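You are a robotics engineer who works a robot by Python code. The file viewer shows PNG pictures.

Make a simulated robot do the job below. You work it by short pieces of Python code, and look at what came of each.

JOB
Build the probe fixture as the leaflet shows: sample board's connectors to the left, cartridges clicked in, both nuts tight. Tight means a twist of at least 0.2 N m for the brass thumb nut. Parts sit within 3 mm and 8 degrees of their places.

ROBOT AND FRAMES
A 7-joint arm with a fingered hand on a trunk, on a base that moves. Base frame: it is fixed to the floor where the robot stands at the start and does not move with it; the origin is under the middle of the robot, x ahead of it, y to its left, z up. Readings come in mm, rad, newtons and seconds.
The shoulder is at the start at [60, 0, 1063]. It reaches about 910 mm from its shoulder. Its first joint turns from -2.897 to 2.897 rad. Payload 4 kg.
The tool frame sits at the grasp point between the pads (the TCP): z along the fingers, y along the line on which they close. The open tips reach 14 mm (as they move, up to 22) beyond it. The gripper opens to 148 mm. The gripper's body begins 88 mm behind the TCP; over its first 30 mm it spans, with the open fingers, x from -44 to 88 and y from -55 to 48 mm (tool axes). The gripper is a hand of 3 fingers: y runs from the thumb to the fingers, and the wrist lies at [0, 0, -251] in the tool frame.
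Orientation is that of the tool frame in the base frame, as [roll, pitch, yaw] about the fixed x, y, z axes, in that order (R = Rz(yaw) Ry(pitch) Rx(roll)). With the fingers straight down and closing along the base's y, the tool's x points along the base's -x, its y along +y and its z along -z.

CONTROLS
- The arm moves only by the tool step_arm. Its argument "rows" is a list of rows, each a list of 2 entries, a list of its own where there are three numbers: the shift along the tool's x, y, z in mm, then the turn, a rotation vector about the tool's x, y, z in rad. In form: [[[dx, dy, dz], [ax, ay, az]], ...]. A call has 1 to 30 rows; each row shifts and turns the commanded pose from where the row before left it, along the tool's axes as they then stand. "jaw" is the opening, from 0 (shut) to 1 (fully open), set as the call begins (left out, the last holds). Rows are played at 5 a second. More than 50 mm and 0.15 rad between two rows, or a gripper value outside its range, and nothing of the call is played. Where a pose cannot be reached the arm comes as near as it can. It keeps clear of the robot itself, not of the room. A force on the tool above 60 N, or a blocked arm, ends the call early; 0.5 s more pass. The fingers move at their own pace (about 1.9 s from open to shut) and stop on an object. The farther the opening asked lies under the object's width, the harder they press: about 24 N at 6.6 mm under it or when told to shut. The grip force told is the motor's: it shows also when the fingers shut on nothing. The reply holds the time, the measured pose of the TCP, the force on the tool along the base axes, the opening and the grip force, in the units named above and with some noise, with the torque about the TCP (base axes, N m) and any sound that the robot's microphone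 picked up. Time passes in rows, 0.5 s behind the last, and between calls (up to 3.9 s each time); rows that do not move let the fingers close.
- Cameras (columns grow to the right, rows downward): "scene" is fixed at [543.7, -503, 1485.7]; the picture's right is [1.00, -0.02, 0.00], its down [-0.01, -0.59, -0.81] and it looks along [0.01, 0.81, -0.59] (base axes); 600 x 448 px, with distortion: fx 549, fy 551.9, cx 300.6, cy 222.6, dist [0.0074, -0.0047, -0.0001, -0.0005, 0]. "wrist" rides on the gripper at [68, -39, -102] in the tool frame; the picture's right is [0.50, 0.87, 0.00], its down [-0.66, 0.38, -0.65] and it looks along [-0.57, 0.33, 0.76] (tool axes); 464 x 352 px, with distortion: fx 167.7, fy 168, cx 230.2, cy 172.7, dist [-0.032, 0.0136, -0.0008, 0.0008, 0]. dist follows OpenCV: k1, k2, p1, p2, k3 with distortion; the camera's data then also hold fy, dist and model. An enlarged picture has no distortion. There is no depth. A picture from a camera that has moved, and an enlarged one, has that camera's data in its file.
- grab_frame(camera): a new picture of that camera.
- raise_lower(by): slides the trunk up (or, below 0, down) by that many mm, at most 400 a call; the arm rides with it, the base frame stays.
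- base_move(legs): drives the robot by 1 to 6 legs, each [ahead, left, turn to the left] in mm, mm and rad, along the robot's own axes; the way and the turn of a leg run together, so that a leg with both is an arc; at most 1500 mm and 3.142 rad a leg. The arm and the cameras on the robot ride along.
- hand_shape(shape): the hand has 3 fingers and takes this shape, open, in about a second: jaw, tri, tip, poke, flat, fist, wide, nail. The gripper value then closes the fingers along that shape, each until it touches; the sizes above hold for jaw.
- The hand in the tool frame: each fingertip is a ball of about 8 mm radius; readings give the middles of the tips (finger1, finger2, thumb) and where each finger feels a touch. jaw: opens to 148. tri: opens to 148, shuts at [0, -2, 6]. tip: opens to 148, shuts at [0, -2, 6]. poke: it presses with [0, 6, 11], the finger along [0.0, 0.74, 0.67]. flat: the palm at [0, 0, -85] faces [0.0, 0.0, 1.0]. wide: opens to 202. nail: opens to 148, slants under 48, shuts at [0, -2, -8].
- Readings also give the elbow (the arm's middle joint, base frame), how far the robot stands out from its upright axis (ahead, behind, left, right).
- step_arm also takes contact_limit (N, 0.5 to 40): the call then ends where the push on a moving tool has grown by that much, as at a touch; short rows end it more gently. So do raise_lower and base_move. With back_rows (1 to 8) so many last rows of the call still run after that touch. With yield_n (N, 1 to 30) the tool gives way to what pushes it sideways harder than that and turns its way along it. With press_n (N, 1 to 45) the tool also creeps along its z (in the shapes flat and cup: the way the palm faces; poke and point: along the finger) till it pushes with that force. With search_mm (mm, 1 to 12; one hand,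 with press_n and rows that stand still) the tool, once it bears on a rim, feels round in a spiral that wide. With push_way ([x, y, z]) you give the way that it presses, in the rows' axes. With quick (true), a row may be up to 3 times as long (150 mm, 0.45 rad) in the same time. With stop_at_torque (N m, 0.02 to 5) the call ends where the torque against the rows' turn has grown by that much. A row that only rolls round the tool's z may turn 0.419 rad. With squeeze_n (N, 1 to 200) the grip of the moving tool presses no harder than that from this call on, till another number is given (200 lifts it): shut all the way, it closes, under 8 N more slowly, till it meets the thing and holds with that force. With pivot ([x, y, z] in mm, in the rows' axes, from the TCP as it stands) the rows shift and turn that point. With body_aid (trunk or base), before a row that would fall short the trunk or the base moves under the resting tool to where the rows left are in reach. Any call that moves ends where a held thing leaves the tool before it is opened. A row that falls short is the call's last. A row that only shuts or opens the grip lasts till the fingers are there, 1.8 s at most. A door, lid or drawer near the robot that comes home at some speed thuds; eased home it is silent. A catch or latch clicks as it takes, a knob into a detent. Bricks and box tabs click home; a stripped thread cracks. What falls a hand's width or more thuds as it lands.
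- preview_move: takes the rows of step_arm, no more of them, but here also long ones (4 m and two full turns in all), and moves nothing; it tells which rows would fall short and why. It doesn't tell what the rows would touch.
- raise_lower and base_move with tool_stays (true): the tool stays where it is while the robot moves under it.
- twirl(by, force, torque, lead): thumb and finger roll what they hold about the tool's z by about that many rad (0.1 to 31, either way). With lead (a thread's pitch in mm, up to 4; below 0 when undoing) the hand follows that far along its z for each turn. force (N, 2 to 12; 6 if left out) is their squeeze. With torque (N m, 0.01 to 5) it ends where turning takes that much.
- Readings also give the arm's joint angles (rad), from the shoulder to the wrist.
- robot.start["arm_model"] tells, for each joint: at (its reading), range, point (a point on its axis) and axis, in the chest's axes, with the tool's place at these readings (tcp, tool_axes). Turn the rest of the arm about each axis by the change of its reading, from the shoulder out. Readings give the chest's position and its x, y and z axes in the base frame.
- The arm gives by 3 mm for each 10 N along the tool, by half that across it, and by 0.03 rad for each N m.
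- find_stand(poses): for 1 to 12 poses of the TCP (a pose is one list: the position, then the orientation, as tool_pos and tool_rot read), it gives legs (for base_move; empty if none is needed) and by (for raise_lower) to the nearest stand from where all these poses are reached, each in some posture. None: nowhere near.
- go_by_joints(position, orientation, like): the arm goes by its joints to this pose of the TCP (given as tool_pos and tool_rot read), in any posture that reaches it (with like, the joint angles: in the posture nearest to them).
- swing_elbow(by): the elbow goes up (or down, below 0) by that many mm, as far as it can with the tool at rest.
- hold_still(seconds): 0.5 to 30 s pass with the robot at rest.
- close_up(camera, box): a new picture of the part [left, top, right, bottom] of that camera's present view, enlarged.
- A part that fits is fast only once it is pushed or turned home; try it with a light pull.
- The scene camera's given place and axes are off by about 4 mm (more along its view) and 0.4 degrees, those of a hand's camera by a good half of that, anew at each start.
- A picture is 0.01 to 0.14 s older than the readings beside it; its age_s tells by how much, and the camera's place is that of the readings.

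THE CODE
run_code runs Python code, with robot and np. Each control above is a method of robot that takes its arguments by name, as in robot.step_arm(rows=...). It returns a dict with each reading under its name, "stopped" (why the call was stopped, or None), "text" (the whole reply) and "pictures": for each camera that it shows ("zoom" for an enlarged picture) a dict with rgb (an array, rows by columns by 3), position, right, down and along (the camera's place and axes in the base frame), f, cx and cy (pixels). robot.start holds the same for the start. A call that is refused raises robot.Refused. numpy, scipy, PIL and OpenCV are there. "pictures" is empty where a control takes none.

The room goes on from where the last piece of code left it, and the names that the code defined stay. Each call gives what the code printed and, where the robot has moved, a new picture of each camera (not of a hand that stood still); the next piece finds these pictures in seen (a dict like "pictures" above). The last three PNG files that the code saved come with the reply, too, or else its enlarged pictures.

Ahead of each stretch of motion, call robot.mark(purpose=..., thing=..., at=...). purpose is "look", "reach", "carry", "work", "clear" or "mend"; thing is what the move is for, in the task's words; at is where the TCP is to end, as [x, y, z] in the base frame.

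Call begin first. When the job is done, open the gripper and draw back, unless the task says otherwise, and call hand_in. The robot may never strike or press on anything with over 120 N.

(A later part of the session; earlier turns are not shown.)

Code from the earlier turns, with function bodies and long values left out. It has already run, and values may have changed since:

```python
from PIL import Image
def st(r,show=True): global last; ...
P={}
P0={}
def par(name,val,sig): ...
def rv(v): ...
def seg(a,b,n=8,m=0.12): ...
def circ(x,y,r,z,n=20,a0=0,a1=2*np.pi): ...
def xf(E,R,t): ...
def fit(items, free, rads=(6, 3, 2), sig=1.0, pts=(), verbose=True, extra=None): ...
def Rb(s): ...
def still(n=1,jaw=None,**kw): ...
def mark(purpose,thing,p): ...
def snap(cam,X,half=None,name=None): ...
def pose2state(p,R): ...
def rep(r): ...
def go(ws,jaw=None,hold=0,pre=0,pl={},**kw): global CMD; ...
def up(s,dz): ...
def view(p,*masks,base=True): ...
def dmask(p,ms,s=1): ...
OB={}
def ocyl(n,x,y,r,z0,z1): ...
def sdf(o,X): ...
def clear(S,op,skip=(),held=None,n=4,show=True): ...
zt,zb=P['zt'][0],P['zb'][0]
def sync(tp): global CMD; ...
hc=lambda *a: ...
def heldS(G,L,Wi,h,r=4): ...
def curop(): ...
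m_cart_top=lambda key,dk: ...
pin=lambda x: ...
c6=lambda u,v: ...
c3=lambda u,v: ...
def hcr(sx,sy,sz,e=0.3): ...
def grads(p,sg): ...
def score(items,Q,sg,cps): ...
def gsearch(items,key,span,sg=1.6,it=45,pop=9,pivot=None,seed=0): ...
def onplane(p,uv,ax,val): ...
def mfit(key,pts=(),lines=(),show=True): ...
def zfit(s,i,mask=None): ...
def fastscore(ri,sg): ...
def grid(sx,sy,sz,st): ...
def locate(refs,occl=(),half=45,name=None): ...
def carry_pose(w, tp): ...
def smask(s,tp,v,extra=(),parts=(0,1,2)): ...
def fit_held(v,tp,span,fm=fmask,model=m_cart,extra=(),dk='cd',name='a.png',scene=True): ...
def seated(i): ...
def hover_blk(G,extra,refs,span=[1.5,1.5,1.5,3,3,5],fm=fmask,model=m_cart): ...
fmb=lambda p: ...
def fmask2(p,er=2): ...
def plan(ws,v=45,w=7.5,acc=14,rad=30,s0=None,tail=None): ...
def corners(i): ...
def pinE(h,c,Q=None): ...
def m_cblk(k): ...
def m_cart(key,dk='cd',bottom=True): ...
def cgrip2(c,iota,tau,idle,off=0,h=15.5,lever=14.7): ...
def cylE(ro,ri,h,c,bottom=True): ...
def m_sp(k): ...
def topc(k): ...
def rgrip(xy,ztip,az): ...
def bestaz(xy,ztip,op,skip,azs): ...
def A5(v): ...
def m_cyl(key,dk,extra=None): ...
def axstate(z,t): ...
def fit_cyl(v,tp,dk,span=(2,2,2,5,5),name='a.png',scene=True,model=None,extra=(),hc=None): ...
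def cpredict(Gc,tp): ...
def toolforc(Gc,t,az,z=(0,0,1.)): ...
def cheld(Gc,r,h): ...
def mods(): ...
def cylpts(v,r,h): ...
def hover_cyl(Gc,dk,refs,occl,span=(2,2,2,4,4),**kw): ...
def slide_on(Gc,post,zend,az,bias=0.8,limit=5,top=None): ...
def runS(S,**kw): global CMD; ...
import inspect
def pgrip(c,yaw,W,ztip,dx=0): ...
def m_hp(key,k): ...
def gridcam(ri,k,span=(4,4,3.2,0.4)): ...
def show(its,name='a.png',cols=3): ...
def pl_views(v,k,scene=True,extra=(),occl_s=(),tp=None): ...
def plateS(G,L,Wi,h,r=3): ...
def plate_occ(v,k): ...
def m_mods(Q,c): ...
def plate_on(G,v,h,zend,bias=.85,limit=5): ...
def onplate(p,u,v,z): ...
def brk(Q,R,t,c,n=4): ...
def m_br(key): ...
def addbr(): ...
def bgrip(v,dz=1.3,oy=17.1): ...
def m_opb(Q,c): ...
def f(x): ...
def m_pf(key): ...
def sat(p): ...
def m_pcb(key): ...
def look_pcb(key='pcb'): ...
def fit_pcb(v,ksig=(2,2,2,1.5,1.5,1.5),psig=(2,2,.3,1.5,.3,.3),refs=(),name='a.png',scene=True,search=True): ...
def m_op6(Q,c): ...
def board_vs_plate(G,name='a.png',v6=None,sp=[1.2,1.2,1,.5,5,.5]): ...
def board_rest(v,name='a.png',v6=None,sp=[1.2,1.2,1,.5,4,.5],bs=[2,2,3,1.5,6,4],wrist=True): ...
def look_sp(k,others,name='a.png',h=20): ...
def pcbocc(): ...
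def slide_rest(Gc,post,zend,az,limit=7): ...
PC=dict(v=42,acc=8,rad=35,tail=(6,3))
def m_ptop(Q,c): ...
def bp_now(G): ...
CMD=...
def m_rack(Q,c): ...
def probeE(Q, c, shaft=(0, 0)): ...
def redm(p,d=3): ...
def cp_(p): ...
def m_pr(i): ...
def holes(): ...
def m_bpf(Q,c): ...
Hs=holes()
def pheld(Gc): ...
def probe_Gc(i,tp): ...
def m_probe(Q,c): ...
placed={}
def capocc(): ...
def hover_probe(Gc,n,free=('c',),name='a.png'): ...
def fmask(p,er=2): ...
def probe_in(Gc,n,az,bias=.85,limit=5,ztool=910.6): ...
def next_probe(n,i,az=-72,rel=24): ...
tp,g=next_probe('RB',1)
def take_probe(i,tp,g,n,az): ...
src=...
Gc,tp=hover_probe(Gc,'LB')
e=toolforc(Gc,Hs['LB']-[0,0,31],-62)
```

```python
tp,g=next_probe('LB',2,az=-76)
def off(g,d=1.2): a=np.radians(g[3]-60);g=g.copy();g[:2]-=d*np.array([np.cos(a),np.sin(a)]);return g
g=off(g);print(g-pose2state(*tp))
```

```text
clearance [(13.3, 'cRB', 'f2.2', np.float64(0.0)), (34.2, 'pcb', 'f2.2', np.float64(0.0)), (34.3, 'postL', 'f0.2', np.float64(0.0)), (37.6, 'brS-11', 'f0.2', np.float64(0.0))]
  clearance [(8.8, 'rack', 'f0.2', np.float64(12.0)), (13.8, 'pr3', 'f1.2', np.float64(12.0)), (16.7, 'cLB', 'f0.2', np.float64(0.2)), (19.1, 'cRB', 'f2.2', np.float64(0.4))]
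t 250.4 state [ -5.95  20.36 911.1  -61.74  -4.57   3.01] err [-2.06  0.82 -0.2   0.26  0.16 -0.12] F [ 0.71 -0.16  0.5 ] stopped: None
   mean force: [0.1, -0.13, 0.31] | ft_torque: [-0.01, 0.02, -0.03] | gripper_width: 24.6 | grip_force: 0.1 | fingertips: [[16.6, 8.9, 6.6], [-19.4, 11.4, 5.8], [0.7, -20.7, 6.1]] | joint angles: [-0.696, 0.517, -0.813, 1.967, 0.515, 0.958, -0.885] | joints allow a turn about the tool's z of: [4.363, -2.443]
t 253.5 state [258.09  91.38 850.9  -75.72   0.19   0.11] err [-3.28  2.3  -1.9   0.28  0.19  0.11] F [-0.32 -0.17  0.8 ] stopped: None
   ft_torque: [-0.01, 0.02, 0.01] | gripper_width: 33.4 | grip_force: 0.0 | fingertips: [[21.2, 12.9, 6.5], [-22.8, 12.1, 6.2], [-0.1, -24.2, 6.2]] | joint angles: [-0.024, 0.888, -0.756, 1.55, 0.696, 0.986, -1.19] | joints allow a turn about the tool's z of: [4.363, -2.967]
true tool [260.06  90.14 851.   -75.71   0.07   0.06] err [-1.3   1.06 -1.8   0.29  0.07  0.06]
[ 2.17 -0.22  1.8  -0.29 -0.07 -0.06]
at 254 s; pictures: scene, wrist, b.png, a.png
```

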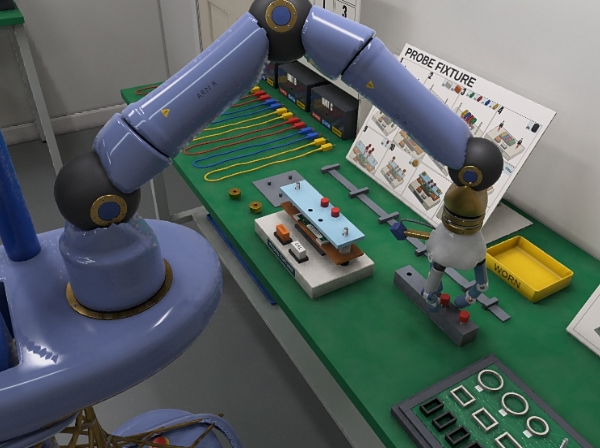

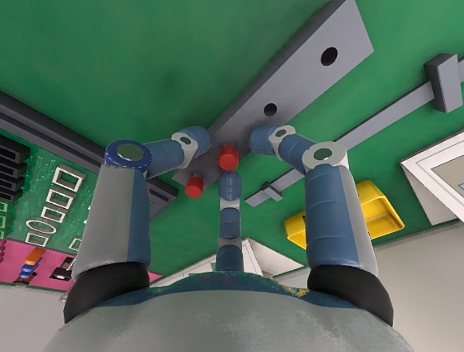

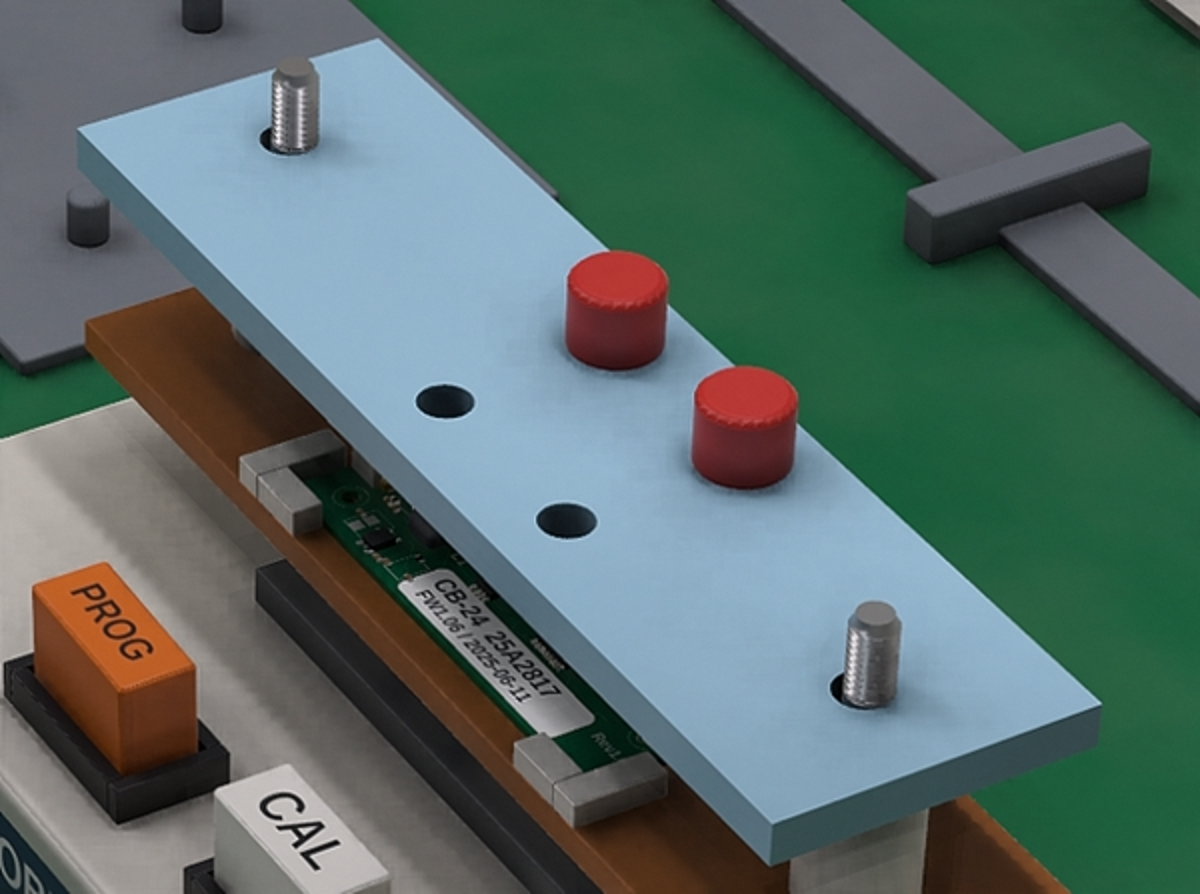

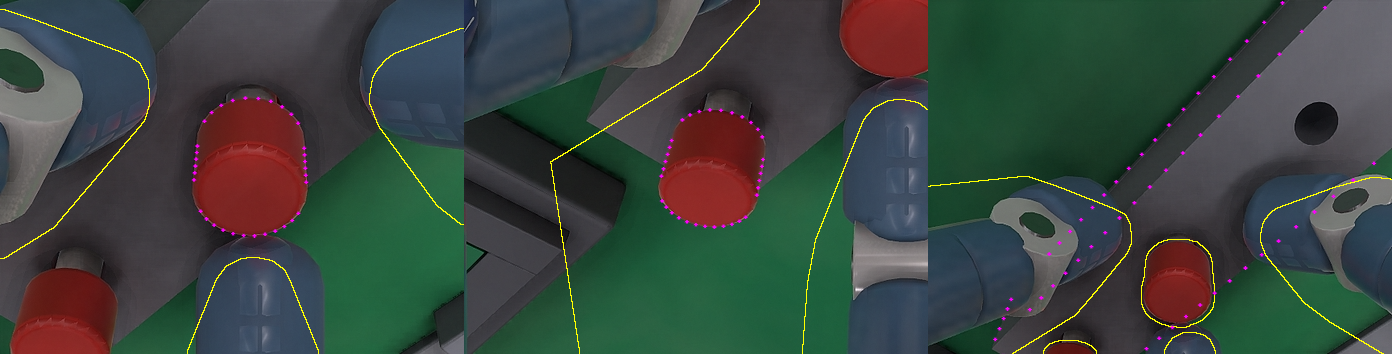

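```python
bb=bestaz(Hs['RF'][:2],894.4+10.5,24,('bp',),range(-110,-59,5));print(bb)
azRF=bb[0][1]
Gc,tp=take_probe(2,tp,g,'RF',azRF)
```

```text
[(7.3, -80), (6.2, -75), (5.8, -85), (4.7, -90), (4.2, -70), (4.0, -95), (3.8, -105), (3.7, -100), (3.7, -110), (2.1, -65), (0.1, -60)]
t 255.0 state [258.7   90.83 853.   -75.72   0.2    0.05] err [-3.21  0.88  0.47 -0.    0.13 -0.01] F [ 0.07  0.76 -0.2 ] stopped: None
   mean force: [0.0, -0.27, 0.27] | ft_torque: [0.0, 0.02, 0.02] | gripper_width: 12.7 | grip_force: 6.7 | fingertips: [[10.6, 5.9, 6.2], [-11.8, 6.6, 5.9], [0.0, -14.1, 5.8]] | touch: [[5.9, 4.0, 5.8], [-7.2, 2.8, 6.2], [0.0, -8.4, 5.1]] | joint angles: [-0.023, 0.887, -0.757, 1.545, 0.693, 0.991, -1.189] | joints allow a turn about the tool's z of: [4.363, -2.967]
  clearance [(7.0, 'bp', 'held', np.float64(12.0)), (20.0, 'cRB', 'held', np.float64(12.0)), (28.0, 'postR', 'held', np.float64(6.0)), (34.3, 'rack', 'held', np.float64(0.0))]
t 258.5 state [ 27.69 -14.82 950.3  -79.9   -0.25   0.25] err [-3.04 -0.12  0.63  0.1  -0.33  0.19] F [ 1.11 -0.27  0.2 ] stopped: None
   ft_torque: [0.02, 0.05, -0.04] | gripper_width: 12.2 | grip_force: 7.2 | fingertips: [[10.6, 5.9, 6.2], [-11.8, 6.6, 5.9], [0.0, -14.1, 5.8]] | touch: [[6.4, 3.4, 6.4], [-7.1, 2.7, 6.2], [0.7, -8.0, 5.7]] | joint angles: [-0.923, 0.332, -1.077, 2.119, 0.38, 0.901, -0.548] | joints allow a turn about the tool's z of: [4.363, -2.618]
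true tool [ 29.66 -15.61 951.91 -79.85  -0.13   0.29] err [-1.06 -0.92  2.24  0.15 -0.21  0.24]
was [ 28.86 -16.62 903.64  -0.21   0.24] 
held [ 29.49 -17.64 903.33  -0.36  -0.54] tip vs hole [-0.63 -2.12  8.94]
at 259 s; pictures: scene, wrist, a.png
```

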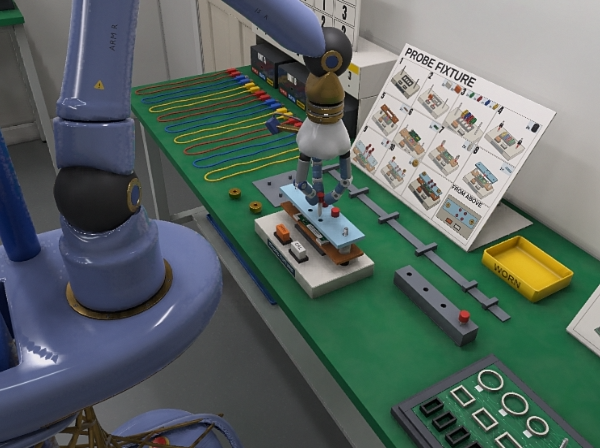

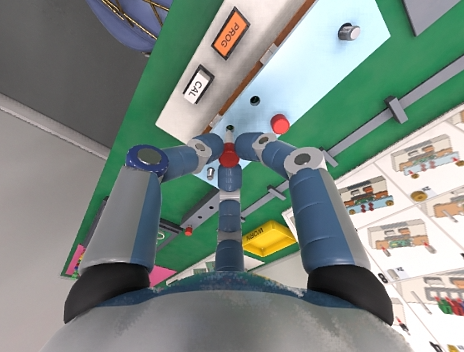

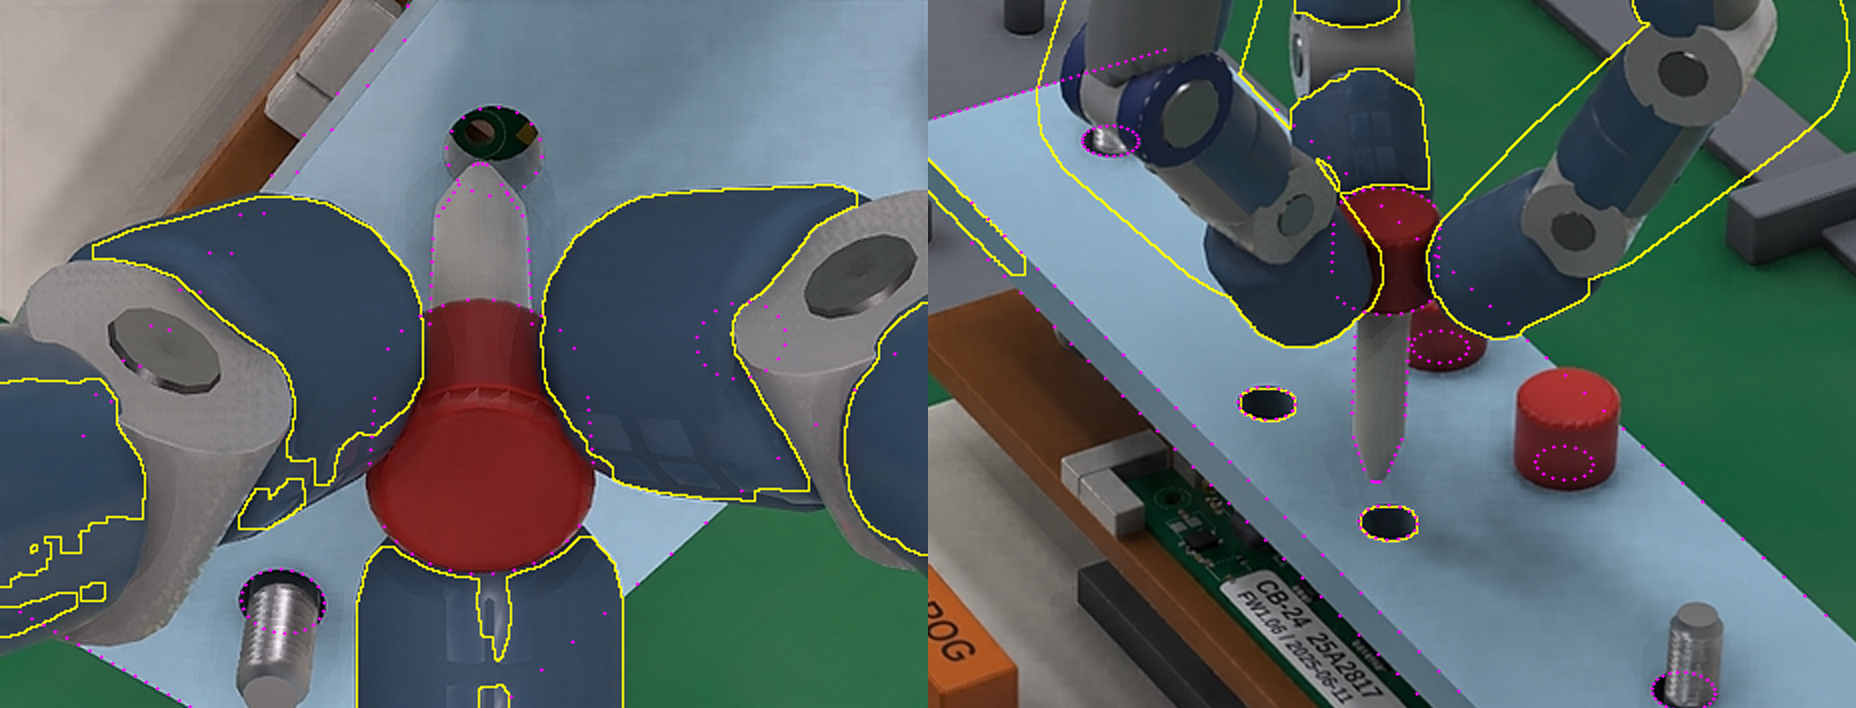

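```python
e=toolforc(Gc,Hs['RF']-[0,0,32],azRF);print(e);c=clear(e,24)
r=probe_in(Gc,'RF',azRF,ztool=910.6)
s=snap('scene',Hs['RF']+[0,0,0],half=50,name='b.png')
```

```text
[ 30.75 -13.8  910.98 -80.     0.23   0.83]
  clearance [(2.6, 'bp', 'f1.2', np.float64(0.0)), (6.8, 'cLB', 'f0.2', np.float64(0.0)), (7.5, 'cRB', 'f1.2', np.float64(0.0)), (19.1, 'postR', 'f1.2', np.float64(0.0))]
step [ 0.99  1.49 -8.43 -0.15  0.36  0.54]
t 260.9 state [ 29.73 -11.71 910.1  -79.96   0.46   0.55] err [-0.93  2.41 -0.5   0.04  0.23 -0.28] F [-1.01 -0.59  0.1 ] stopped: None
   ft_torque: [0.0, -0.03, 0.01] | gripper_width: 12.2 | grip_force: 7.1 | fingertips: [[10.6, 5.9, 6.2], [-12.6, 6.0, 5.2], [0.0, -14.1, 5.8]] | touch: [[6.1, 4.0, 5.8], [-8.0, 2.0, 5.2], [-0.6, -9.1, 5.5]] | joint angles: [-0.82, 0.426, -0.986, 2.166, 0.52, 0.794, -0.674] | joints allow a turn about the tool's z of: [4.189, -2.793]
at 261 s; pictures: scene, wrist, b.png
```

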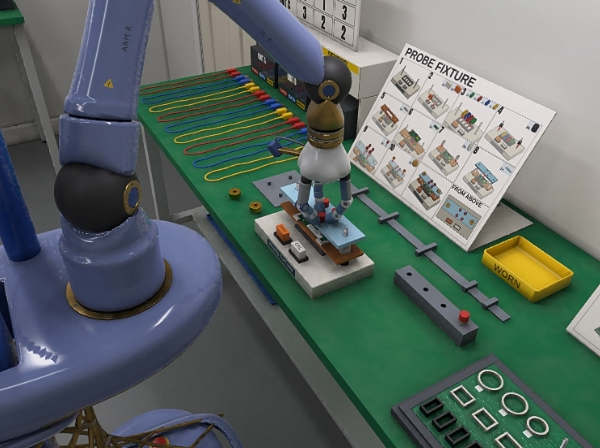

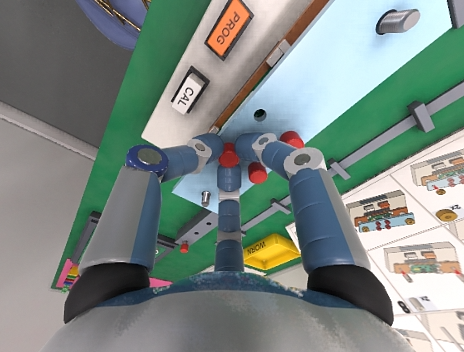

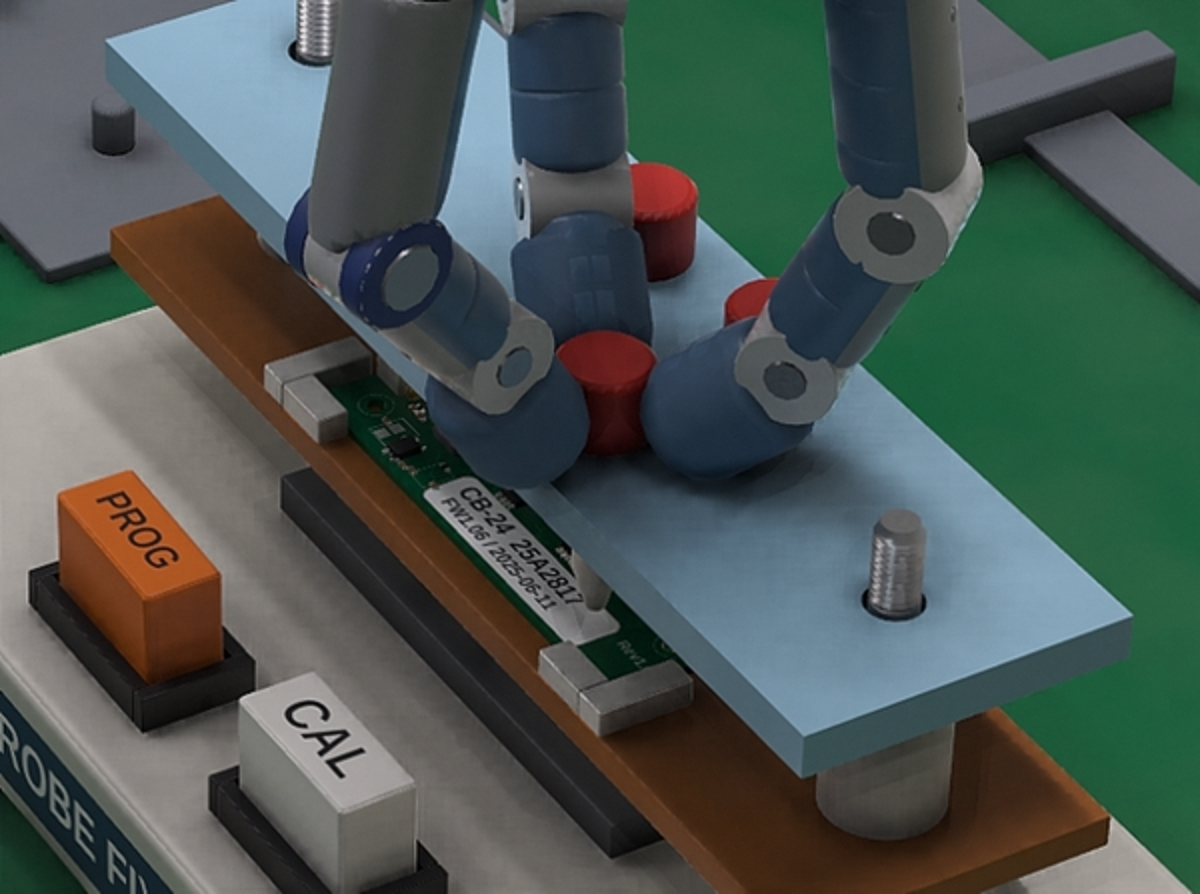

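```python
tp,g=next_probe('RF',3,az=-78)
g=off(g,1.5);print(g-pose2state(*tp))
s=snap('scene',np.r_[3,0,895],half=62);view(s,redm(s,4))
par('bp',P['bp'].copy(),[1.5,1.5,.6,.15]);gsearch([(s,m_bpf)],'bp',[1.5,1.5,.6,.1],it=20,pop=6);fit([(s,m_bpf)],['bp'],rads=(3,2.5));Hs=holes()
for n in placed: placed[n]=Hs[n];ocyl('c'+n,*Hs[n][:2],8,894.4,907.5)
bb=bestaz(Hs['LF'][:2],894.4+10.5,24,('bp',),range(-110,-59,4));print(bb)
```

```text
clearance [(4.7, 'cLB', 'f0.2', np.float64(0.0)), (8.7, 'cRB', 'f1.2', np.float64(0.0)), (17.2, 'postR', 'f1.2', np.float64(0.0)), (25.4, 'wR', 'f1.2', np.float64(0.0))]
  clearance [(8.8, 'rack', 'f0.2', np.float64(13.0)), (15.5, 'cRF', 'f2.2', np.float64(0.0)), (16.4, 'postR', 'f2.2', np.float64(2.2)), (16.5, 'cRB', 'f1.2', np.float64(0.0))]
t 262.3 state [ 30.04 -11.77 910.1  -79.96   0.57   0.57] err [-0.62  2.35 -0.5   0.04  0.34 -0.26] F [0.05 0.09 0.1 ] stopped: None
   mean force: [-0.18, 0.09, 0.69] | ft_torque: [-0.01, -0.02, -0.03] | gripper_width: 21.2 | grip_force: 0.1 | fingertips: [[16.1, 9.1, 5.9], [-17.5, 9.8, 5.0], [-0.2, -18.8, 5.5]] | joint angles: [-0.82, 0.426, -0.986, 2.166, 0.52, 0.794, -0.674] | joints allow a turn about the tool's z of: [4.189, -2.793]
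t 265.7 state [306.58  90.61 851.9  -78.18   0.07  -0.16] err [ 0.19  1.1  -0.9  -0.18  0.07 -0.16] F [ 0.68  0.2  -1.  ] stopped: None
   ft_torque: [0.01, 0.0, 0.01] | gripper_width: 32.7 | grip_force: 0.1 | fingertips: [[22.8, 12.3, 4.9], [-21.0, 12.8, 6.3], [-0.3, -25.4, 6.0]] | joint angles: [0.084, 0.942, -0.756, 1.431, 0.693, 1.042, -1.192] | joints allow a turn about the tool's z of: [4.363, -2.793]
true tool [308.1   90.48 852.69 -78.07   0.08  -0.19] err [ 1.72  0.97 -0.11 -0.07  0.08 -0.19]
[-0.6   0.03  0.11  0.07 -0.08  0.19]
n 229 median px 0.05
  bp [  3.13   0.31   0.77 894.39] +- [0.16 0.11 0.05 0.14]
[(4.2, -70), (3.9, -82), (3.8, -74), (3.7, -78), (3.6, -86), (2.6, -66), (2.0, -90), (0.9, -62), (0.5, -94), (-0.9, -98), (-2.1, -102), (-3.1, -106), (-3.8, -110)]
at 266 s; pictures: scene, wrist, b.png, a.png
```

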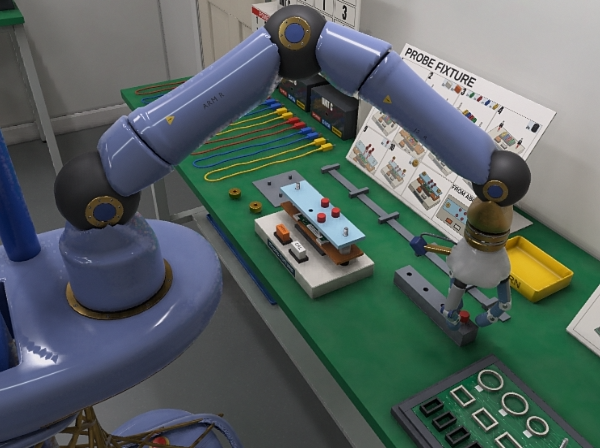

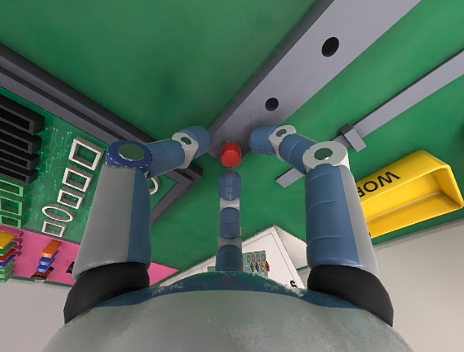

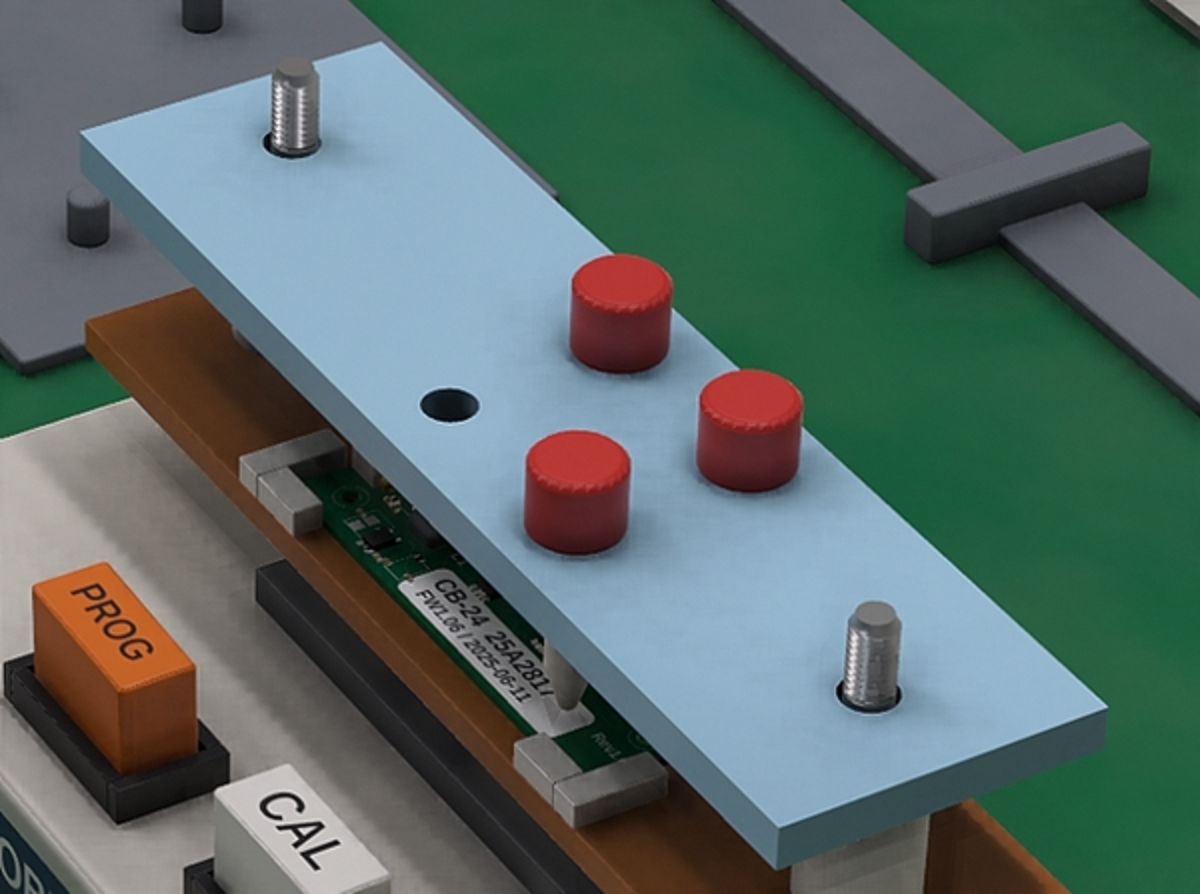

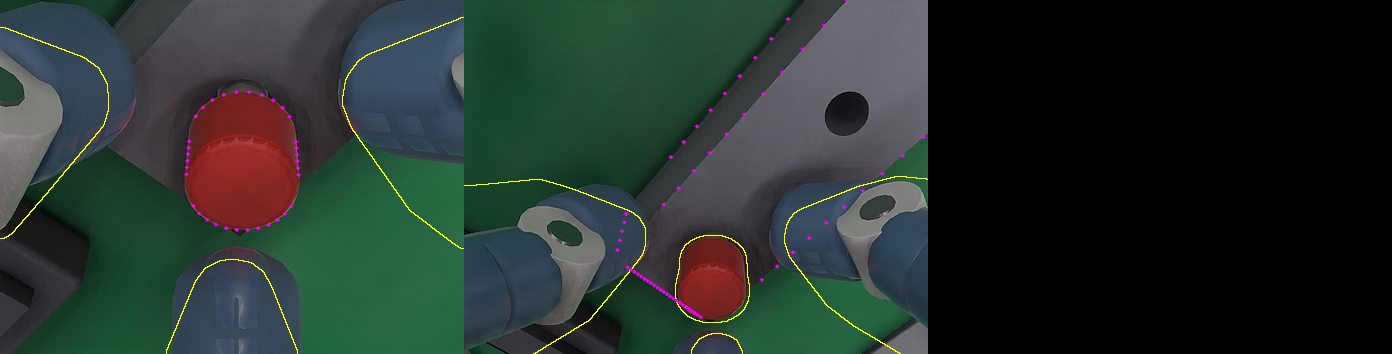

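```python
Gc,tp=take_probe(3,tp,g,'LF',-77)
e=toolforc(Gc,Hs['LF']-[0,0,31],-77);print(e);c=clear(e,12);c=clear(e,21)
```

```text
t 267.5 state [306.44  90.57 852.1  -78.18   0.07  -0.16] err [-1.66  0.09 -0.59 -0.11 -0.01  0.03] F [ 0.18  0.13 -0.6 ] stopped: None
   mean force: [-0.34, -0.07, 0.24] | ft_torque: [0.0, -0.02, 0.01] | gripper_width: 11.7 | grip_force: 7.0 | fingertips: [[11.1, 5.2, 5.9], [-12.9, 7.7, 6.0], [0.1, -12.4, 4.3]] | touch: [[6.3, 3.9, 6.6], [-8.3, 4.3, 4.7], [0.2, -6.0, 5.5]] | joint angles: [0.084, 0.941, -0.756, 1.431, 0.693, 1.042, -1.192] | joints allow a turn about the tool's z of: [4.363, -2.793]
  clearance [(7.0, 'bp', 'held', np.float64(14.0)), (15.5, 'cRB', 'held', np.float64(7.8)), (20.0, 'cLB', 'held', np.float64(14.0)), (20.1, 'cRF', 'held', np.float64(8.8))]
t 271.6 state [ -5.65 -13.44 950.5  -77.09  -0.09  -0.26] err [-2.7   1.34  0.67 -0.09 -0.18 -0.07] F [-0.79  0.43  0.2 ] stopped: None
   ft_torque: [-0.01, 0.02, -0.02] | gripper_width: 11.7 | grip_force: 6.3 | fingertips: [[11.1, 5.2, 5.9], [-13.4, 7.5, 5.8], [0.1, -12.4, 4.3]] | touch: [[6.1, 4.0, 6.3], [-7.7, 4.5, 4.9], [0.1, -5.8, 6.4]] | joint angles: [-0.99, 0.325, -1.035, 2.112, 0.354, 0.894, -0.473] | joints allow a turn about the tool's z of: [4.189, -2.793]
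true tool [ -4.1  -14.43 951.24 -77.08  -0.13  -0.22] err [-1.16  0.35  1.41 -0.08 -0.21 -0.04]
was [ -5.77 -15.61 902.8   -0.21  -0.04] 
held [ -4.6  -15.38 903.5   -1.98   0.04] tip vs hole [0.04 0.41 9.12]
[ -4.17 -16.49 911.13 -77.     1.85  -0.26]
  clearance [(2.6, 'bp', 'f2.2', np.float64(0.0)), (7.4, 'cRB', 'f1.2', np.float64(0.0)), (7.6, 'cRF', 'f1.2', np.float64(0.0)), (7.9, 'cLB', 'f1.2', np.float64(0.0))]
  clearance [(3.0, 'bp', 'f0.2', np.float64(0.0)), (5.5, 'cRB', 'f1.2', np.float64(0.0)), (7.0, 'cRF', 'f1.2', np.float64(0.0)), (7.9, 'cLB', 'f1.2', np.float64(0.0))]
at 272 s; pictures: scene, wrist, a.png
```

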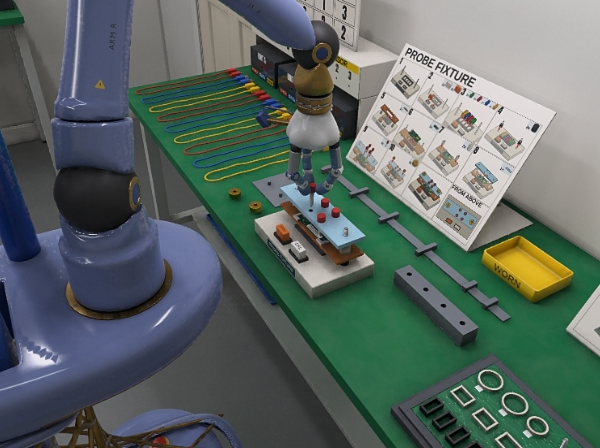

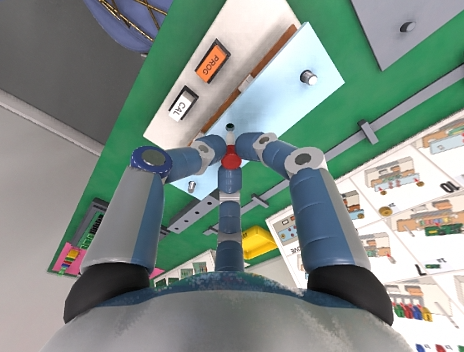

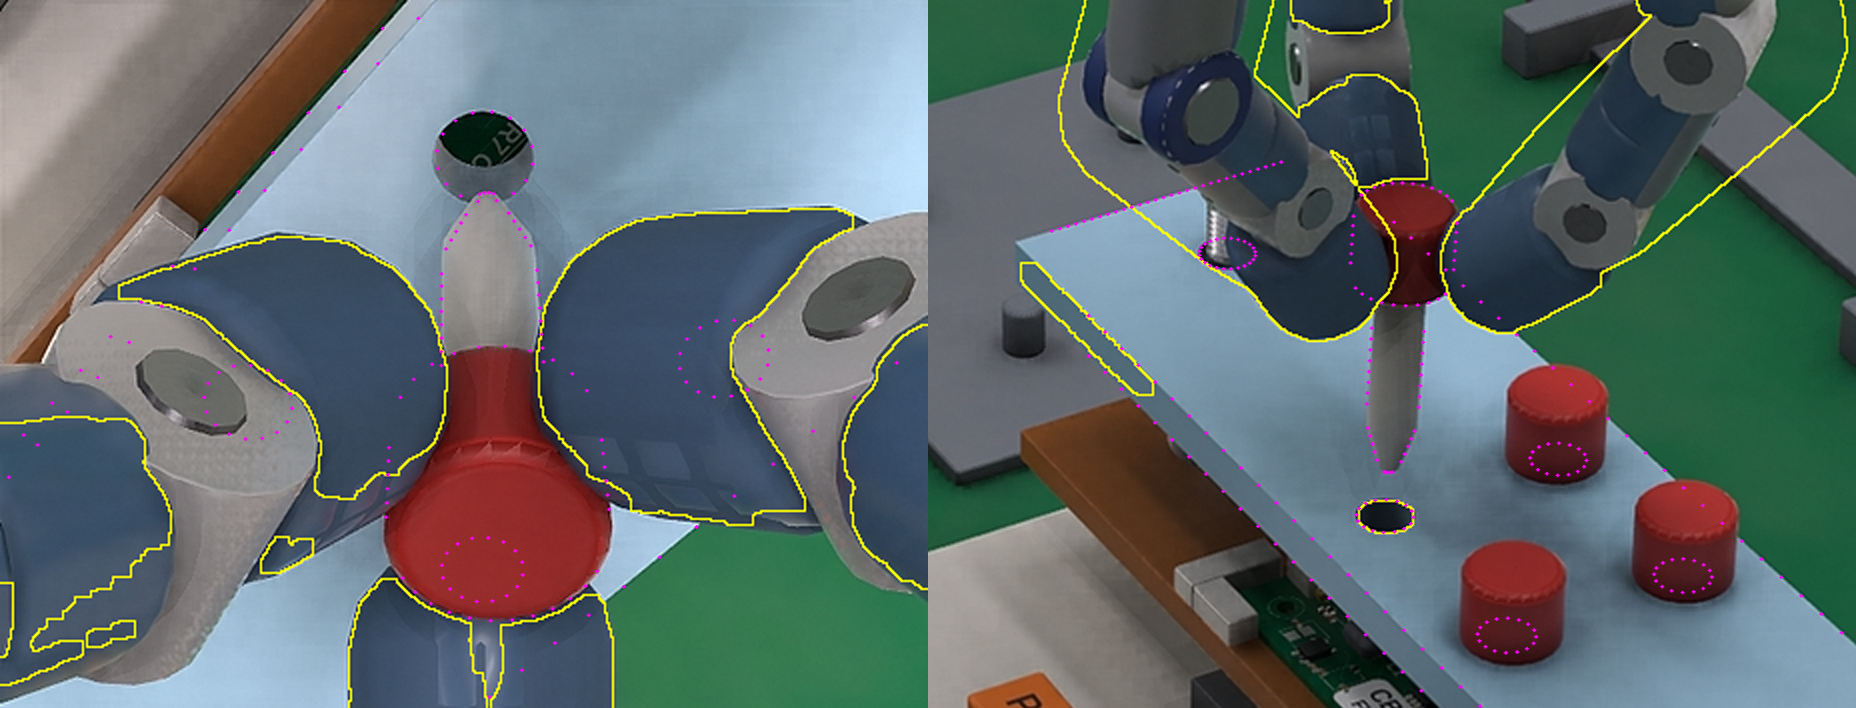

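```python
r=probe_in(Gc,'LF',-77,ztool=910.8)
s=snap('scene',Hs['LF']+[0,0,0],half=50,name='b.png')
sn=snap('scene',np.r_[(P['n1']+P['n2'])/2,zt+8],half=34,name='a.png');print(P['n1'],P['n2'],P['nd'])
```

```text
step [-0.06 -2.   -8.61  0.08  1.98 -0.03]
t 274.1 state [ -5.26 -16.27 909.9  -77.14   1.82  -0.35] err [-1.1   0.16 -0.9  -0.14 -0.03 -0.09] F [ 0.37 -0.77 -0.1 ] stopped: None
   ft_torque: [0.0, -0.02, 0.01] | gripper_width: 11.6 | grip_force: 7.2 | fingertips: [[11.1, 5.2, 5.9], [-12.8, 7.1, 5.5], [0.1, -12.4, 4.3]] | touch: [[6.7, 3.9, 6.4], [-7.9, 5.0, 5.2], [-0.4, -5.5, 5.6]] | joint angles: [-0.93, 0.384, -0.967, 2.197, 0.464, 0.738, -0.569] | joints allow a turn about the tool's z of: [4.189, -2.793]
[-243.33  -69.56] [-173.88  -51.87] [13.17  4.17 14.76]
at 274 s; pictures: scene, wrist, b.png, a.png
```

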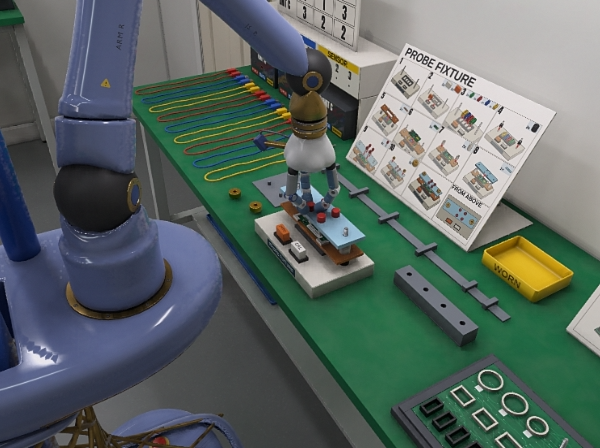

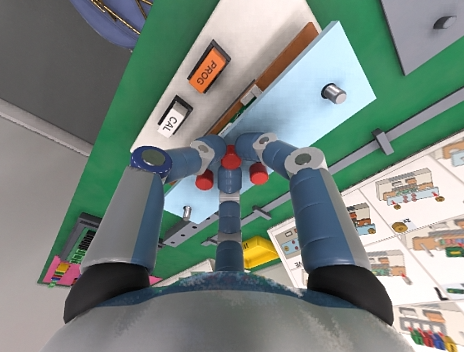

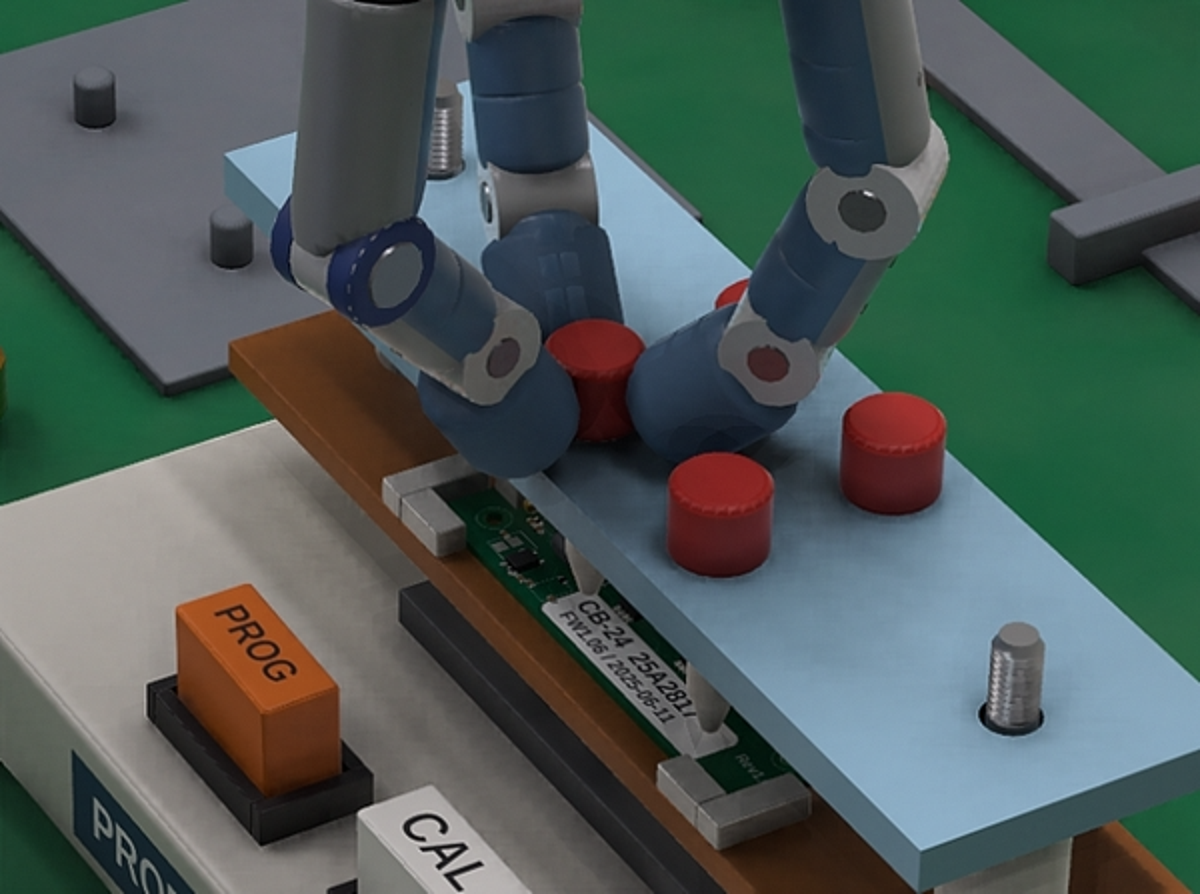

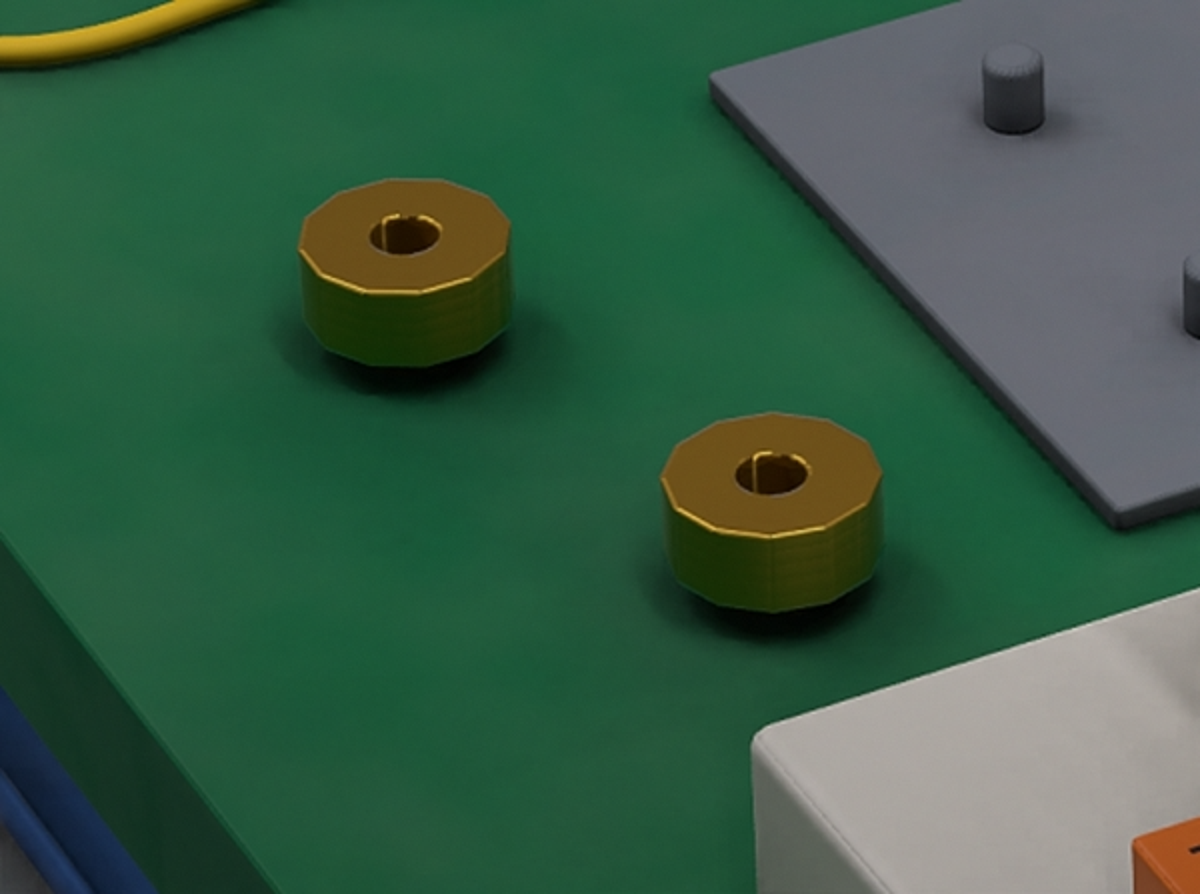

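```python
par('nm',[13.35,4.2,11.5],[.4,.3,1.5])   # corner radius, bore radius, knob height
par('nz',[zt+14.8],[.3])
def nutE(Q,cl,bottom=True):
    R_,rb,h=Q['nm'];an=np.arange(13)*np.pi/6;V=np.c_[R_*np.cos(an),R_*np.sin(an),np.zeros(13)];Es=[];Ms=[]
    for i in range(12):
        n=np.array([np.cos(an[i]+np.pi/12),np.sin(an[i]+np.pi/12),0]);vis=n@(cl-V[i])/np.linalg.norm(cl-V[i])
        Es.append(seg(V[i],V[i+1],3,.22));Ms+=[True]*3
        Es.append(seg(V[i]-[0,0,h],V[i+1]-[0,0,h],3,.22));Ms+=[bool(bottom and vis>.15)]*3
    Es.append(circ(0,0,rb,0,16));Ms+=[True]*16
    return np.vstack(Es),np.array(Ms)
def m_nut(key):
    def m(Q,c):
        x,y,a=Q[key];R=rv(np.array([0,0,np.radians(a)]));t=np.array([x,y,Q['nz'][0]]);E,M=nutE(Q,R.T@(c-t));return xf(E,R,t),M
    return m
for k_ in('n1','n2'):
    par(k_+'p',np.r_[P[k_],0],[1,1,20]);gsearch([(sn,m_nut(k_+'p'))],k_+'p',[1,1,15],it=25,pop=8);P0[k_+'p']=P[k_+'p'].copy()
MN={k_:m_nut(k_+'p') for k_ in('n1','n2')}
fit([(sn,MN['n1']),(sn,MN['n2'])],['n1p','n2p','nm'],rads=(8,4,2.5))
Image.fromarray(dmask(sn,list(MN.values()),2)).save('a.png')
```

```text
n 136 median px 0.17
  n1p [-243.32  -69.38   14.49] +- [0.08 0.06 1.82]
  n2p [-173.9   -51.72    3.98] +- [0.07 0.06 1.69]
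  nm [13.6   4.23 11.  ] +- [0.04 0.06 0.08]
at 274 s; pictures: a.png
```

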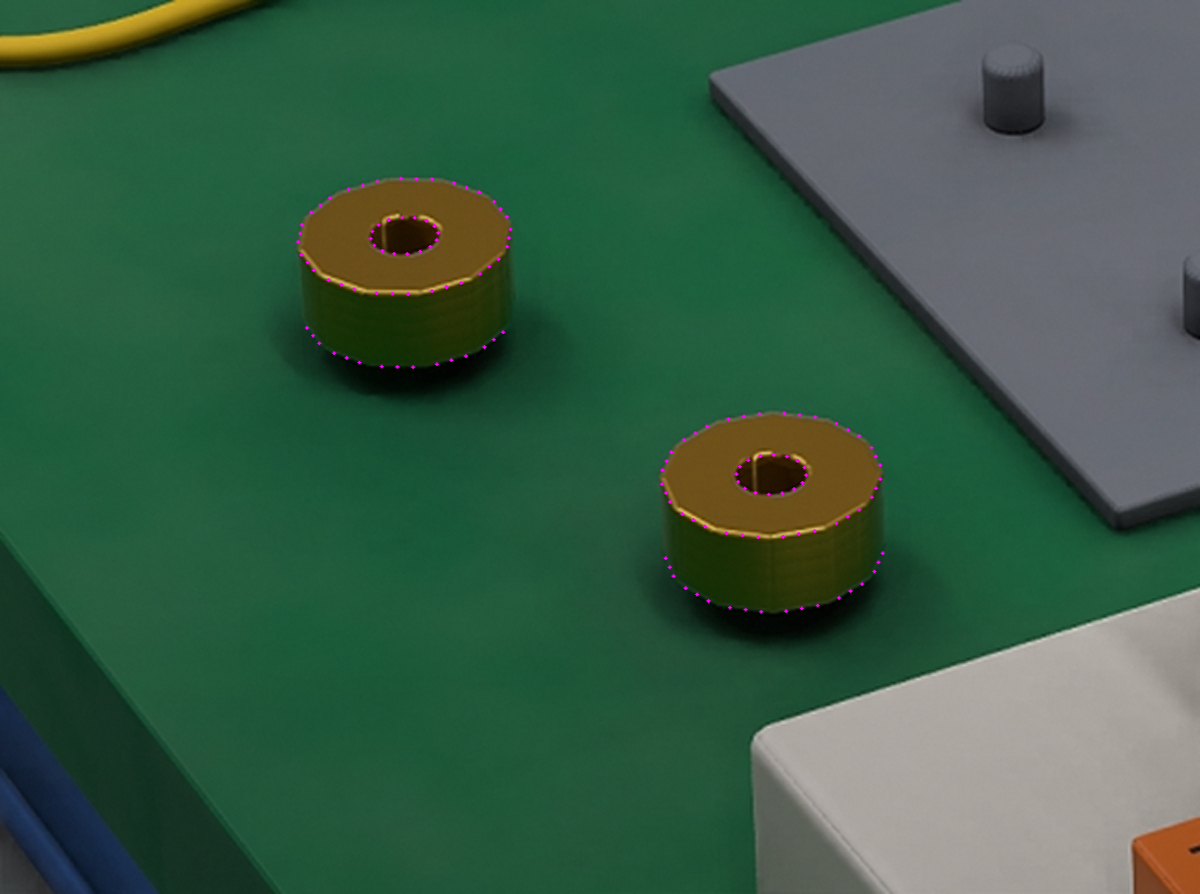

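```python
placed['LF']=Hs['LF'];ocyl('cLF',*Hs['LF'][:2],8,894.4,907.5)
mark('clear','probe',[-25,-22,945]);still(1,jaw=21)
r=go([up(CMD,26),np.r_[-30,-22,945,-75,0,0]],pl=dict(v=30,acc=11,rad=14))
r=robot.hand_shape(shape='tip');rep(r)
s=snap('scene',np.r_[12,0,895],half=50,name='b.png')
```

```text
t 275.2 state [ -5.35 -16.22 909.9  -77.14   1.82  -0.35] err [-1.18  0.2  -0.9  -0.14 -0.03 -0.09] F [-0.11 -0.62 -0.2 ] stopped: None
   mean force: [0.02, 0.21, 0.19] | ft_torque: [0.01, -0.02, 0.03] | gripper_width: 20.0 | grip_force: 0.0 | fingertips: [[16.4, 8.0, 5.5], [-16.4, 8.5, 5.7], [-0.6, -18.3, 6.4]] | joint angles: [-0.93, 0.384, -0.967, 2.197, 0.466, 0.738, -0.569] | joints allow a turn about the tool's z of: [4.189, -2.793]
t 276.6 state [-32.61 -22.5  945.4  -74.86   0.35   0.15] err [-2.61 -0.5   0.4   0.14  0.35  0.15] F [ 0.74  0.73 -0.7 ] stopped: None
   ft_torque: [-0.01, 0.01, 0.0] | gripper_width: 20.5 | grip_force: 0.2 | fingertips: [[16.4, 8.0, 5.5], [-16.4, 8.5, 5.7], [-0.2, -17.9, 6.1]] | joint angles: [-1.059, 0.304, -1.018, 2.147, 0.346, 0.855, -0.431] | joints allow a turn about the tool's z of: [4.189, -2.793]
t 277.5 state [-32.39 -22.51 945.3  -74.86   0.35   0.15] err [-2.39 -0.51  0.3   0.14  0.35  0.15] F [-0.41 -0.12 -0.2 ] stopped: None
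   ft_torque: [-0.01, 0.03, -0.03] | gripper_width: 139.6 | grip_force: 0.1 | fingertips: [[70.3, 41.3, 6.7], [-70.0, 41.0, 7.4], [0.2, -80.3, 6.4]] | joint angles: [-1.058, 0.304, -1.018, 2.147, 0.347, 0.855, -0.433]
at 278 s; pictures: scene, wrist, b.png
```

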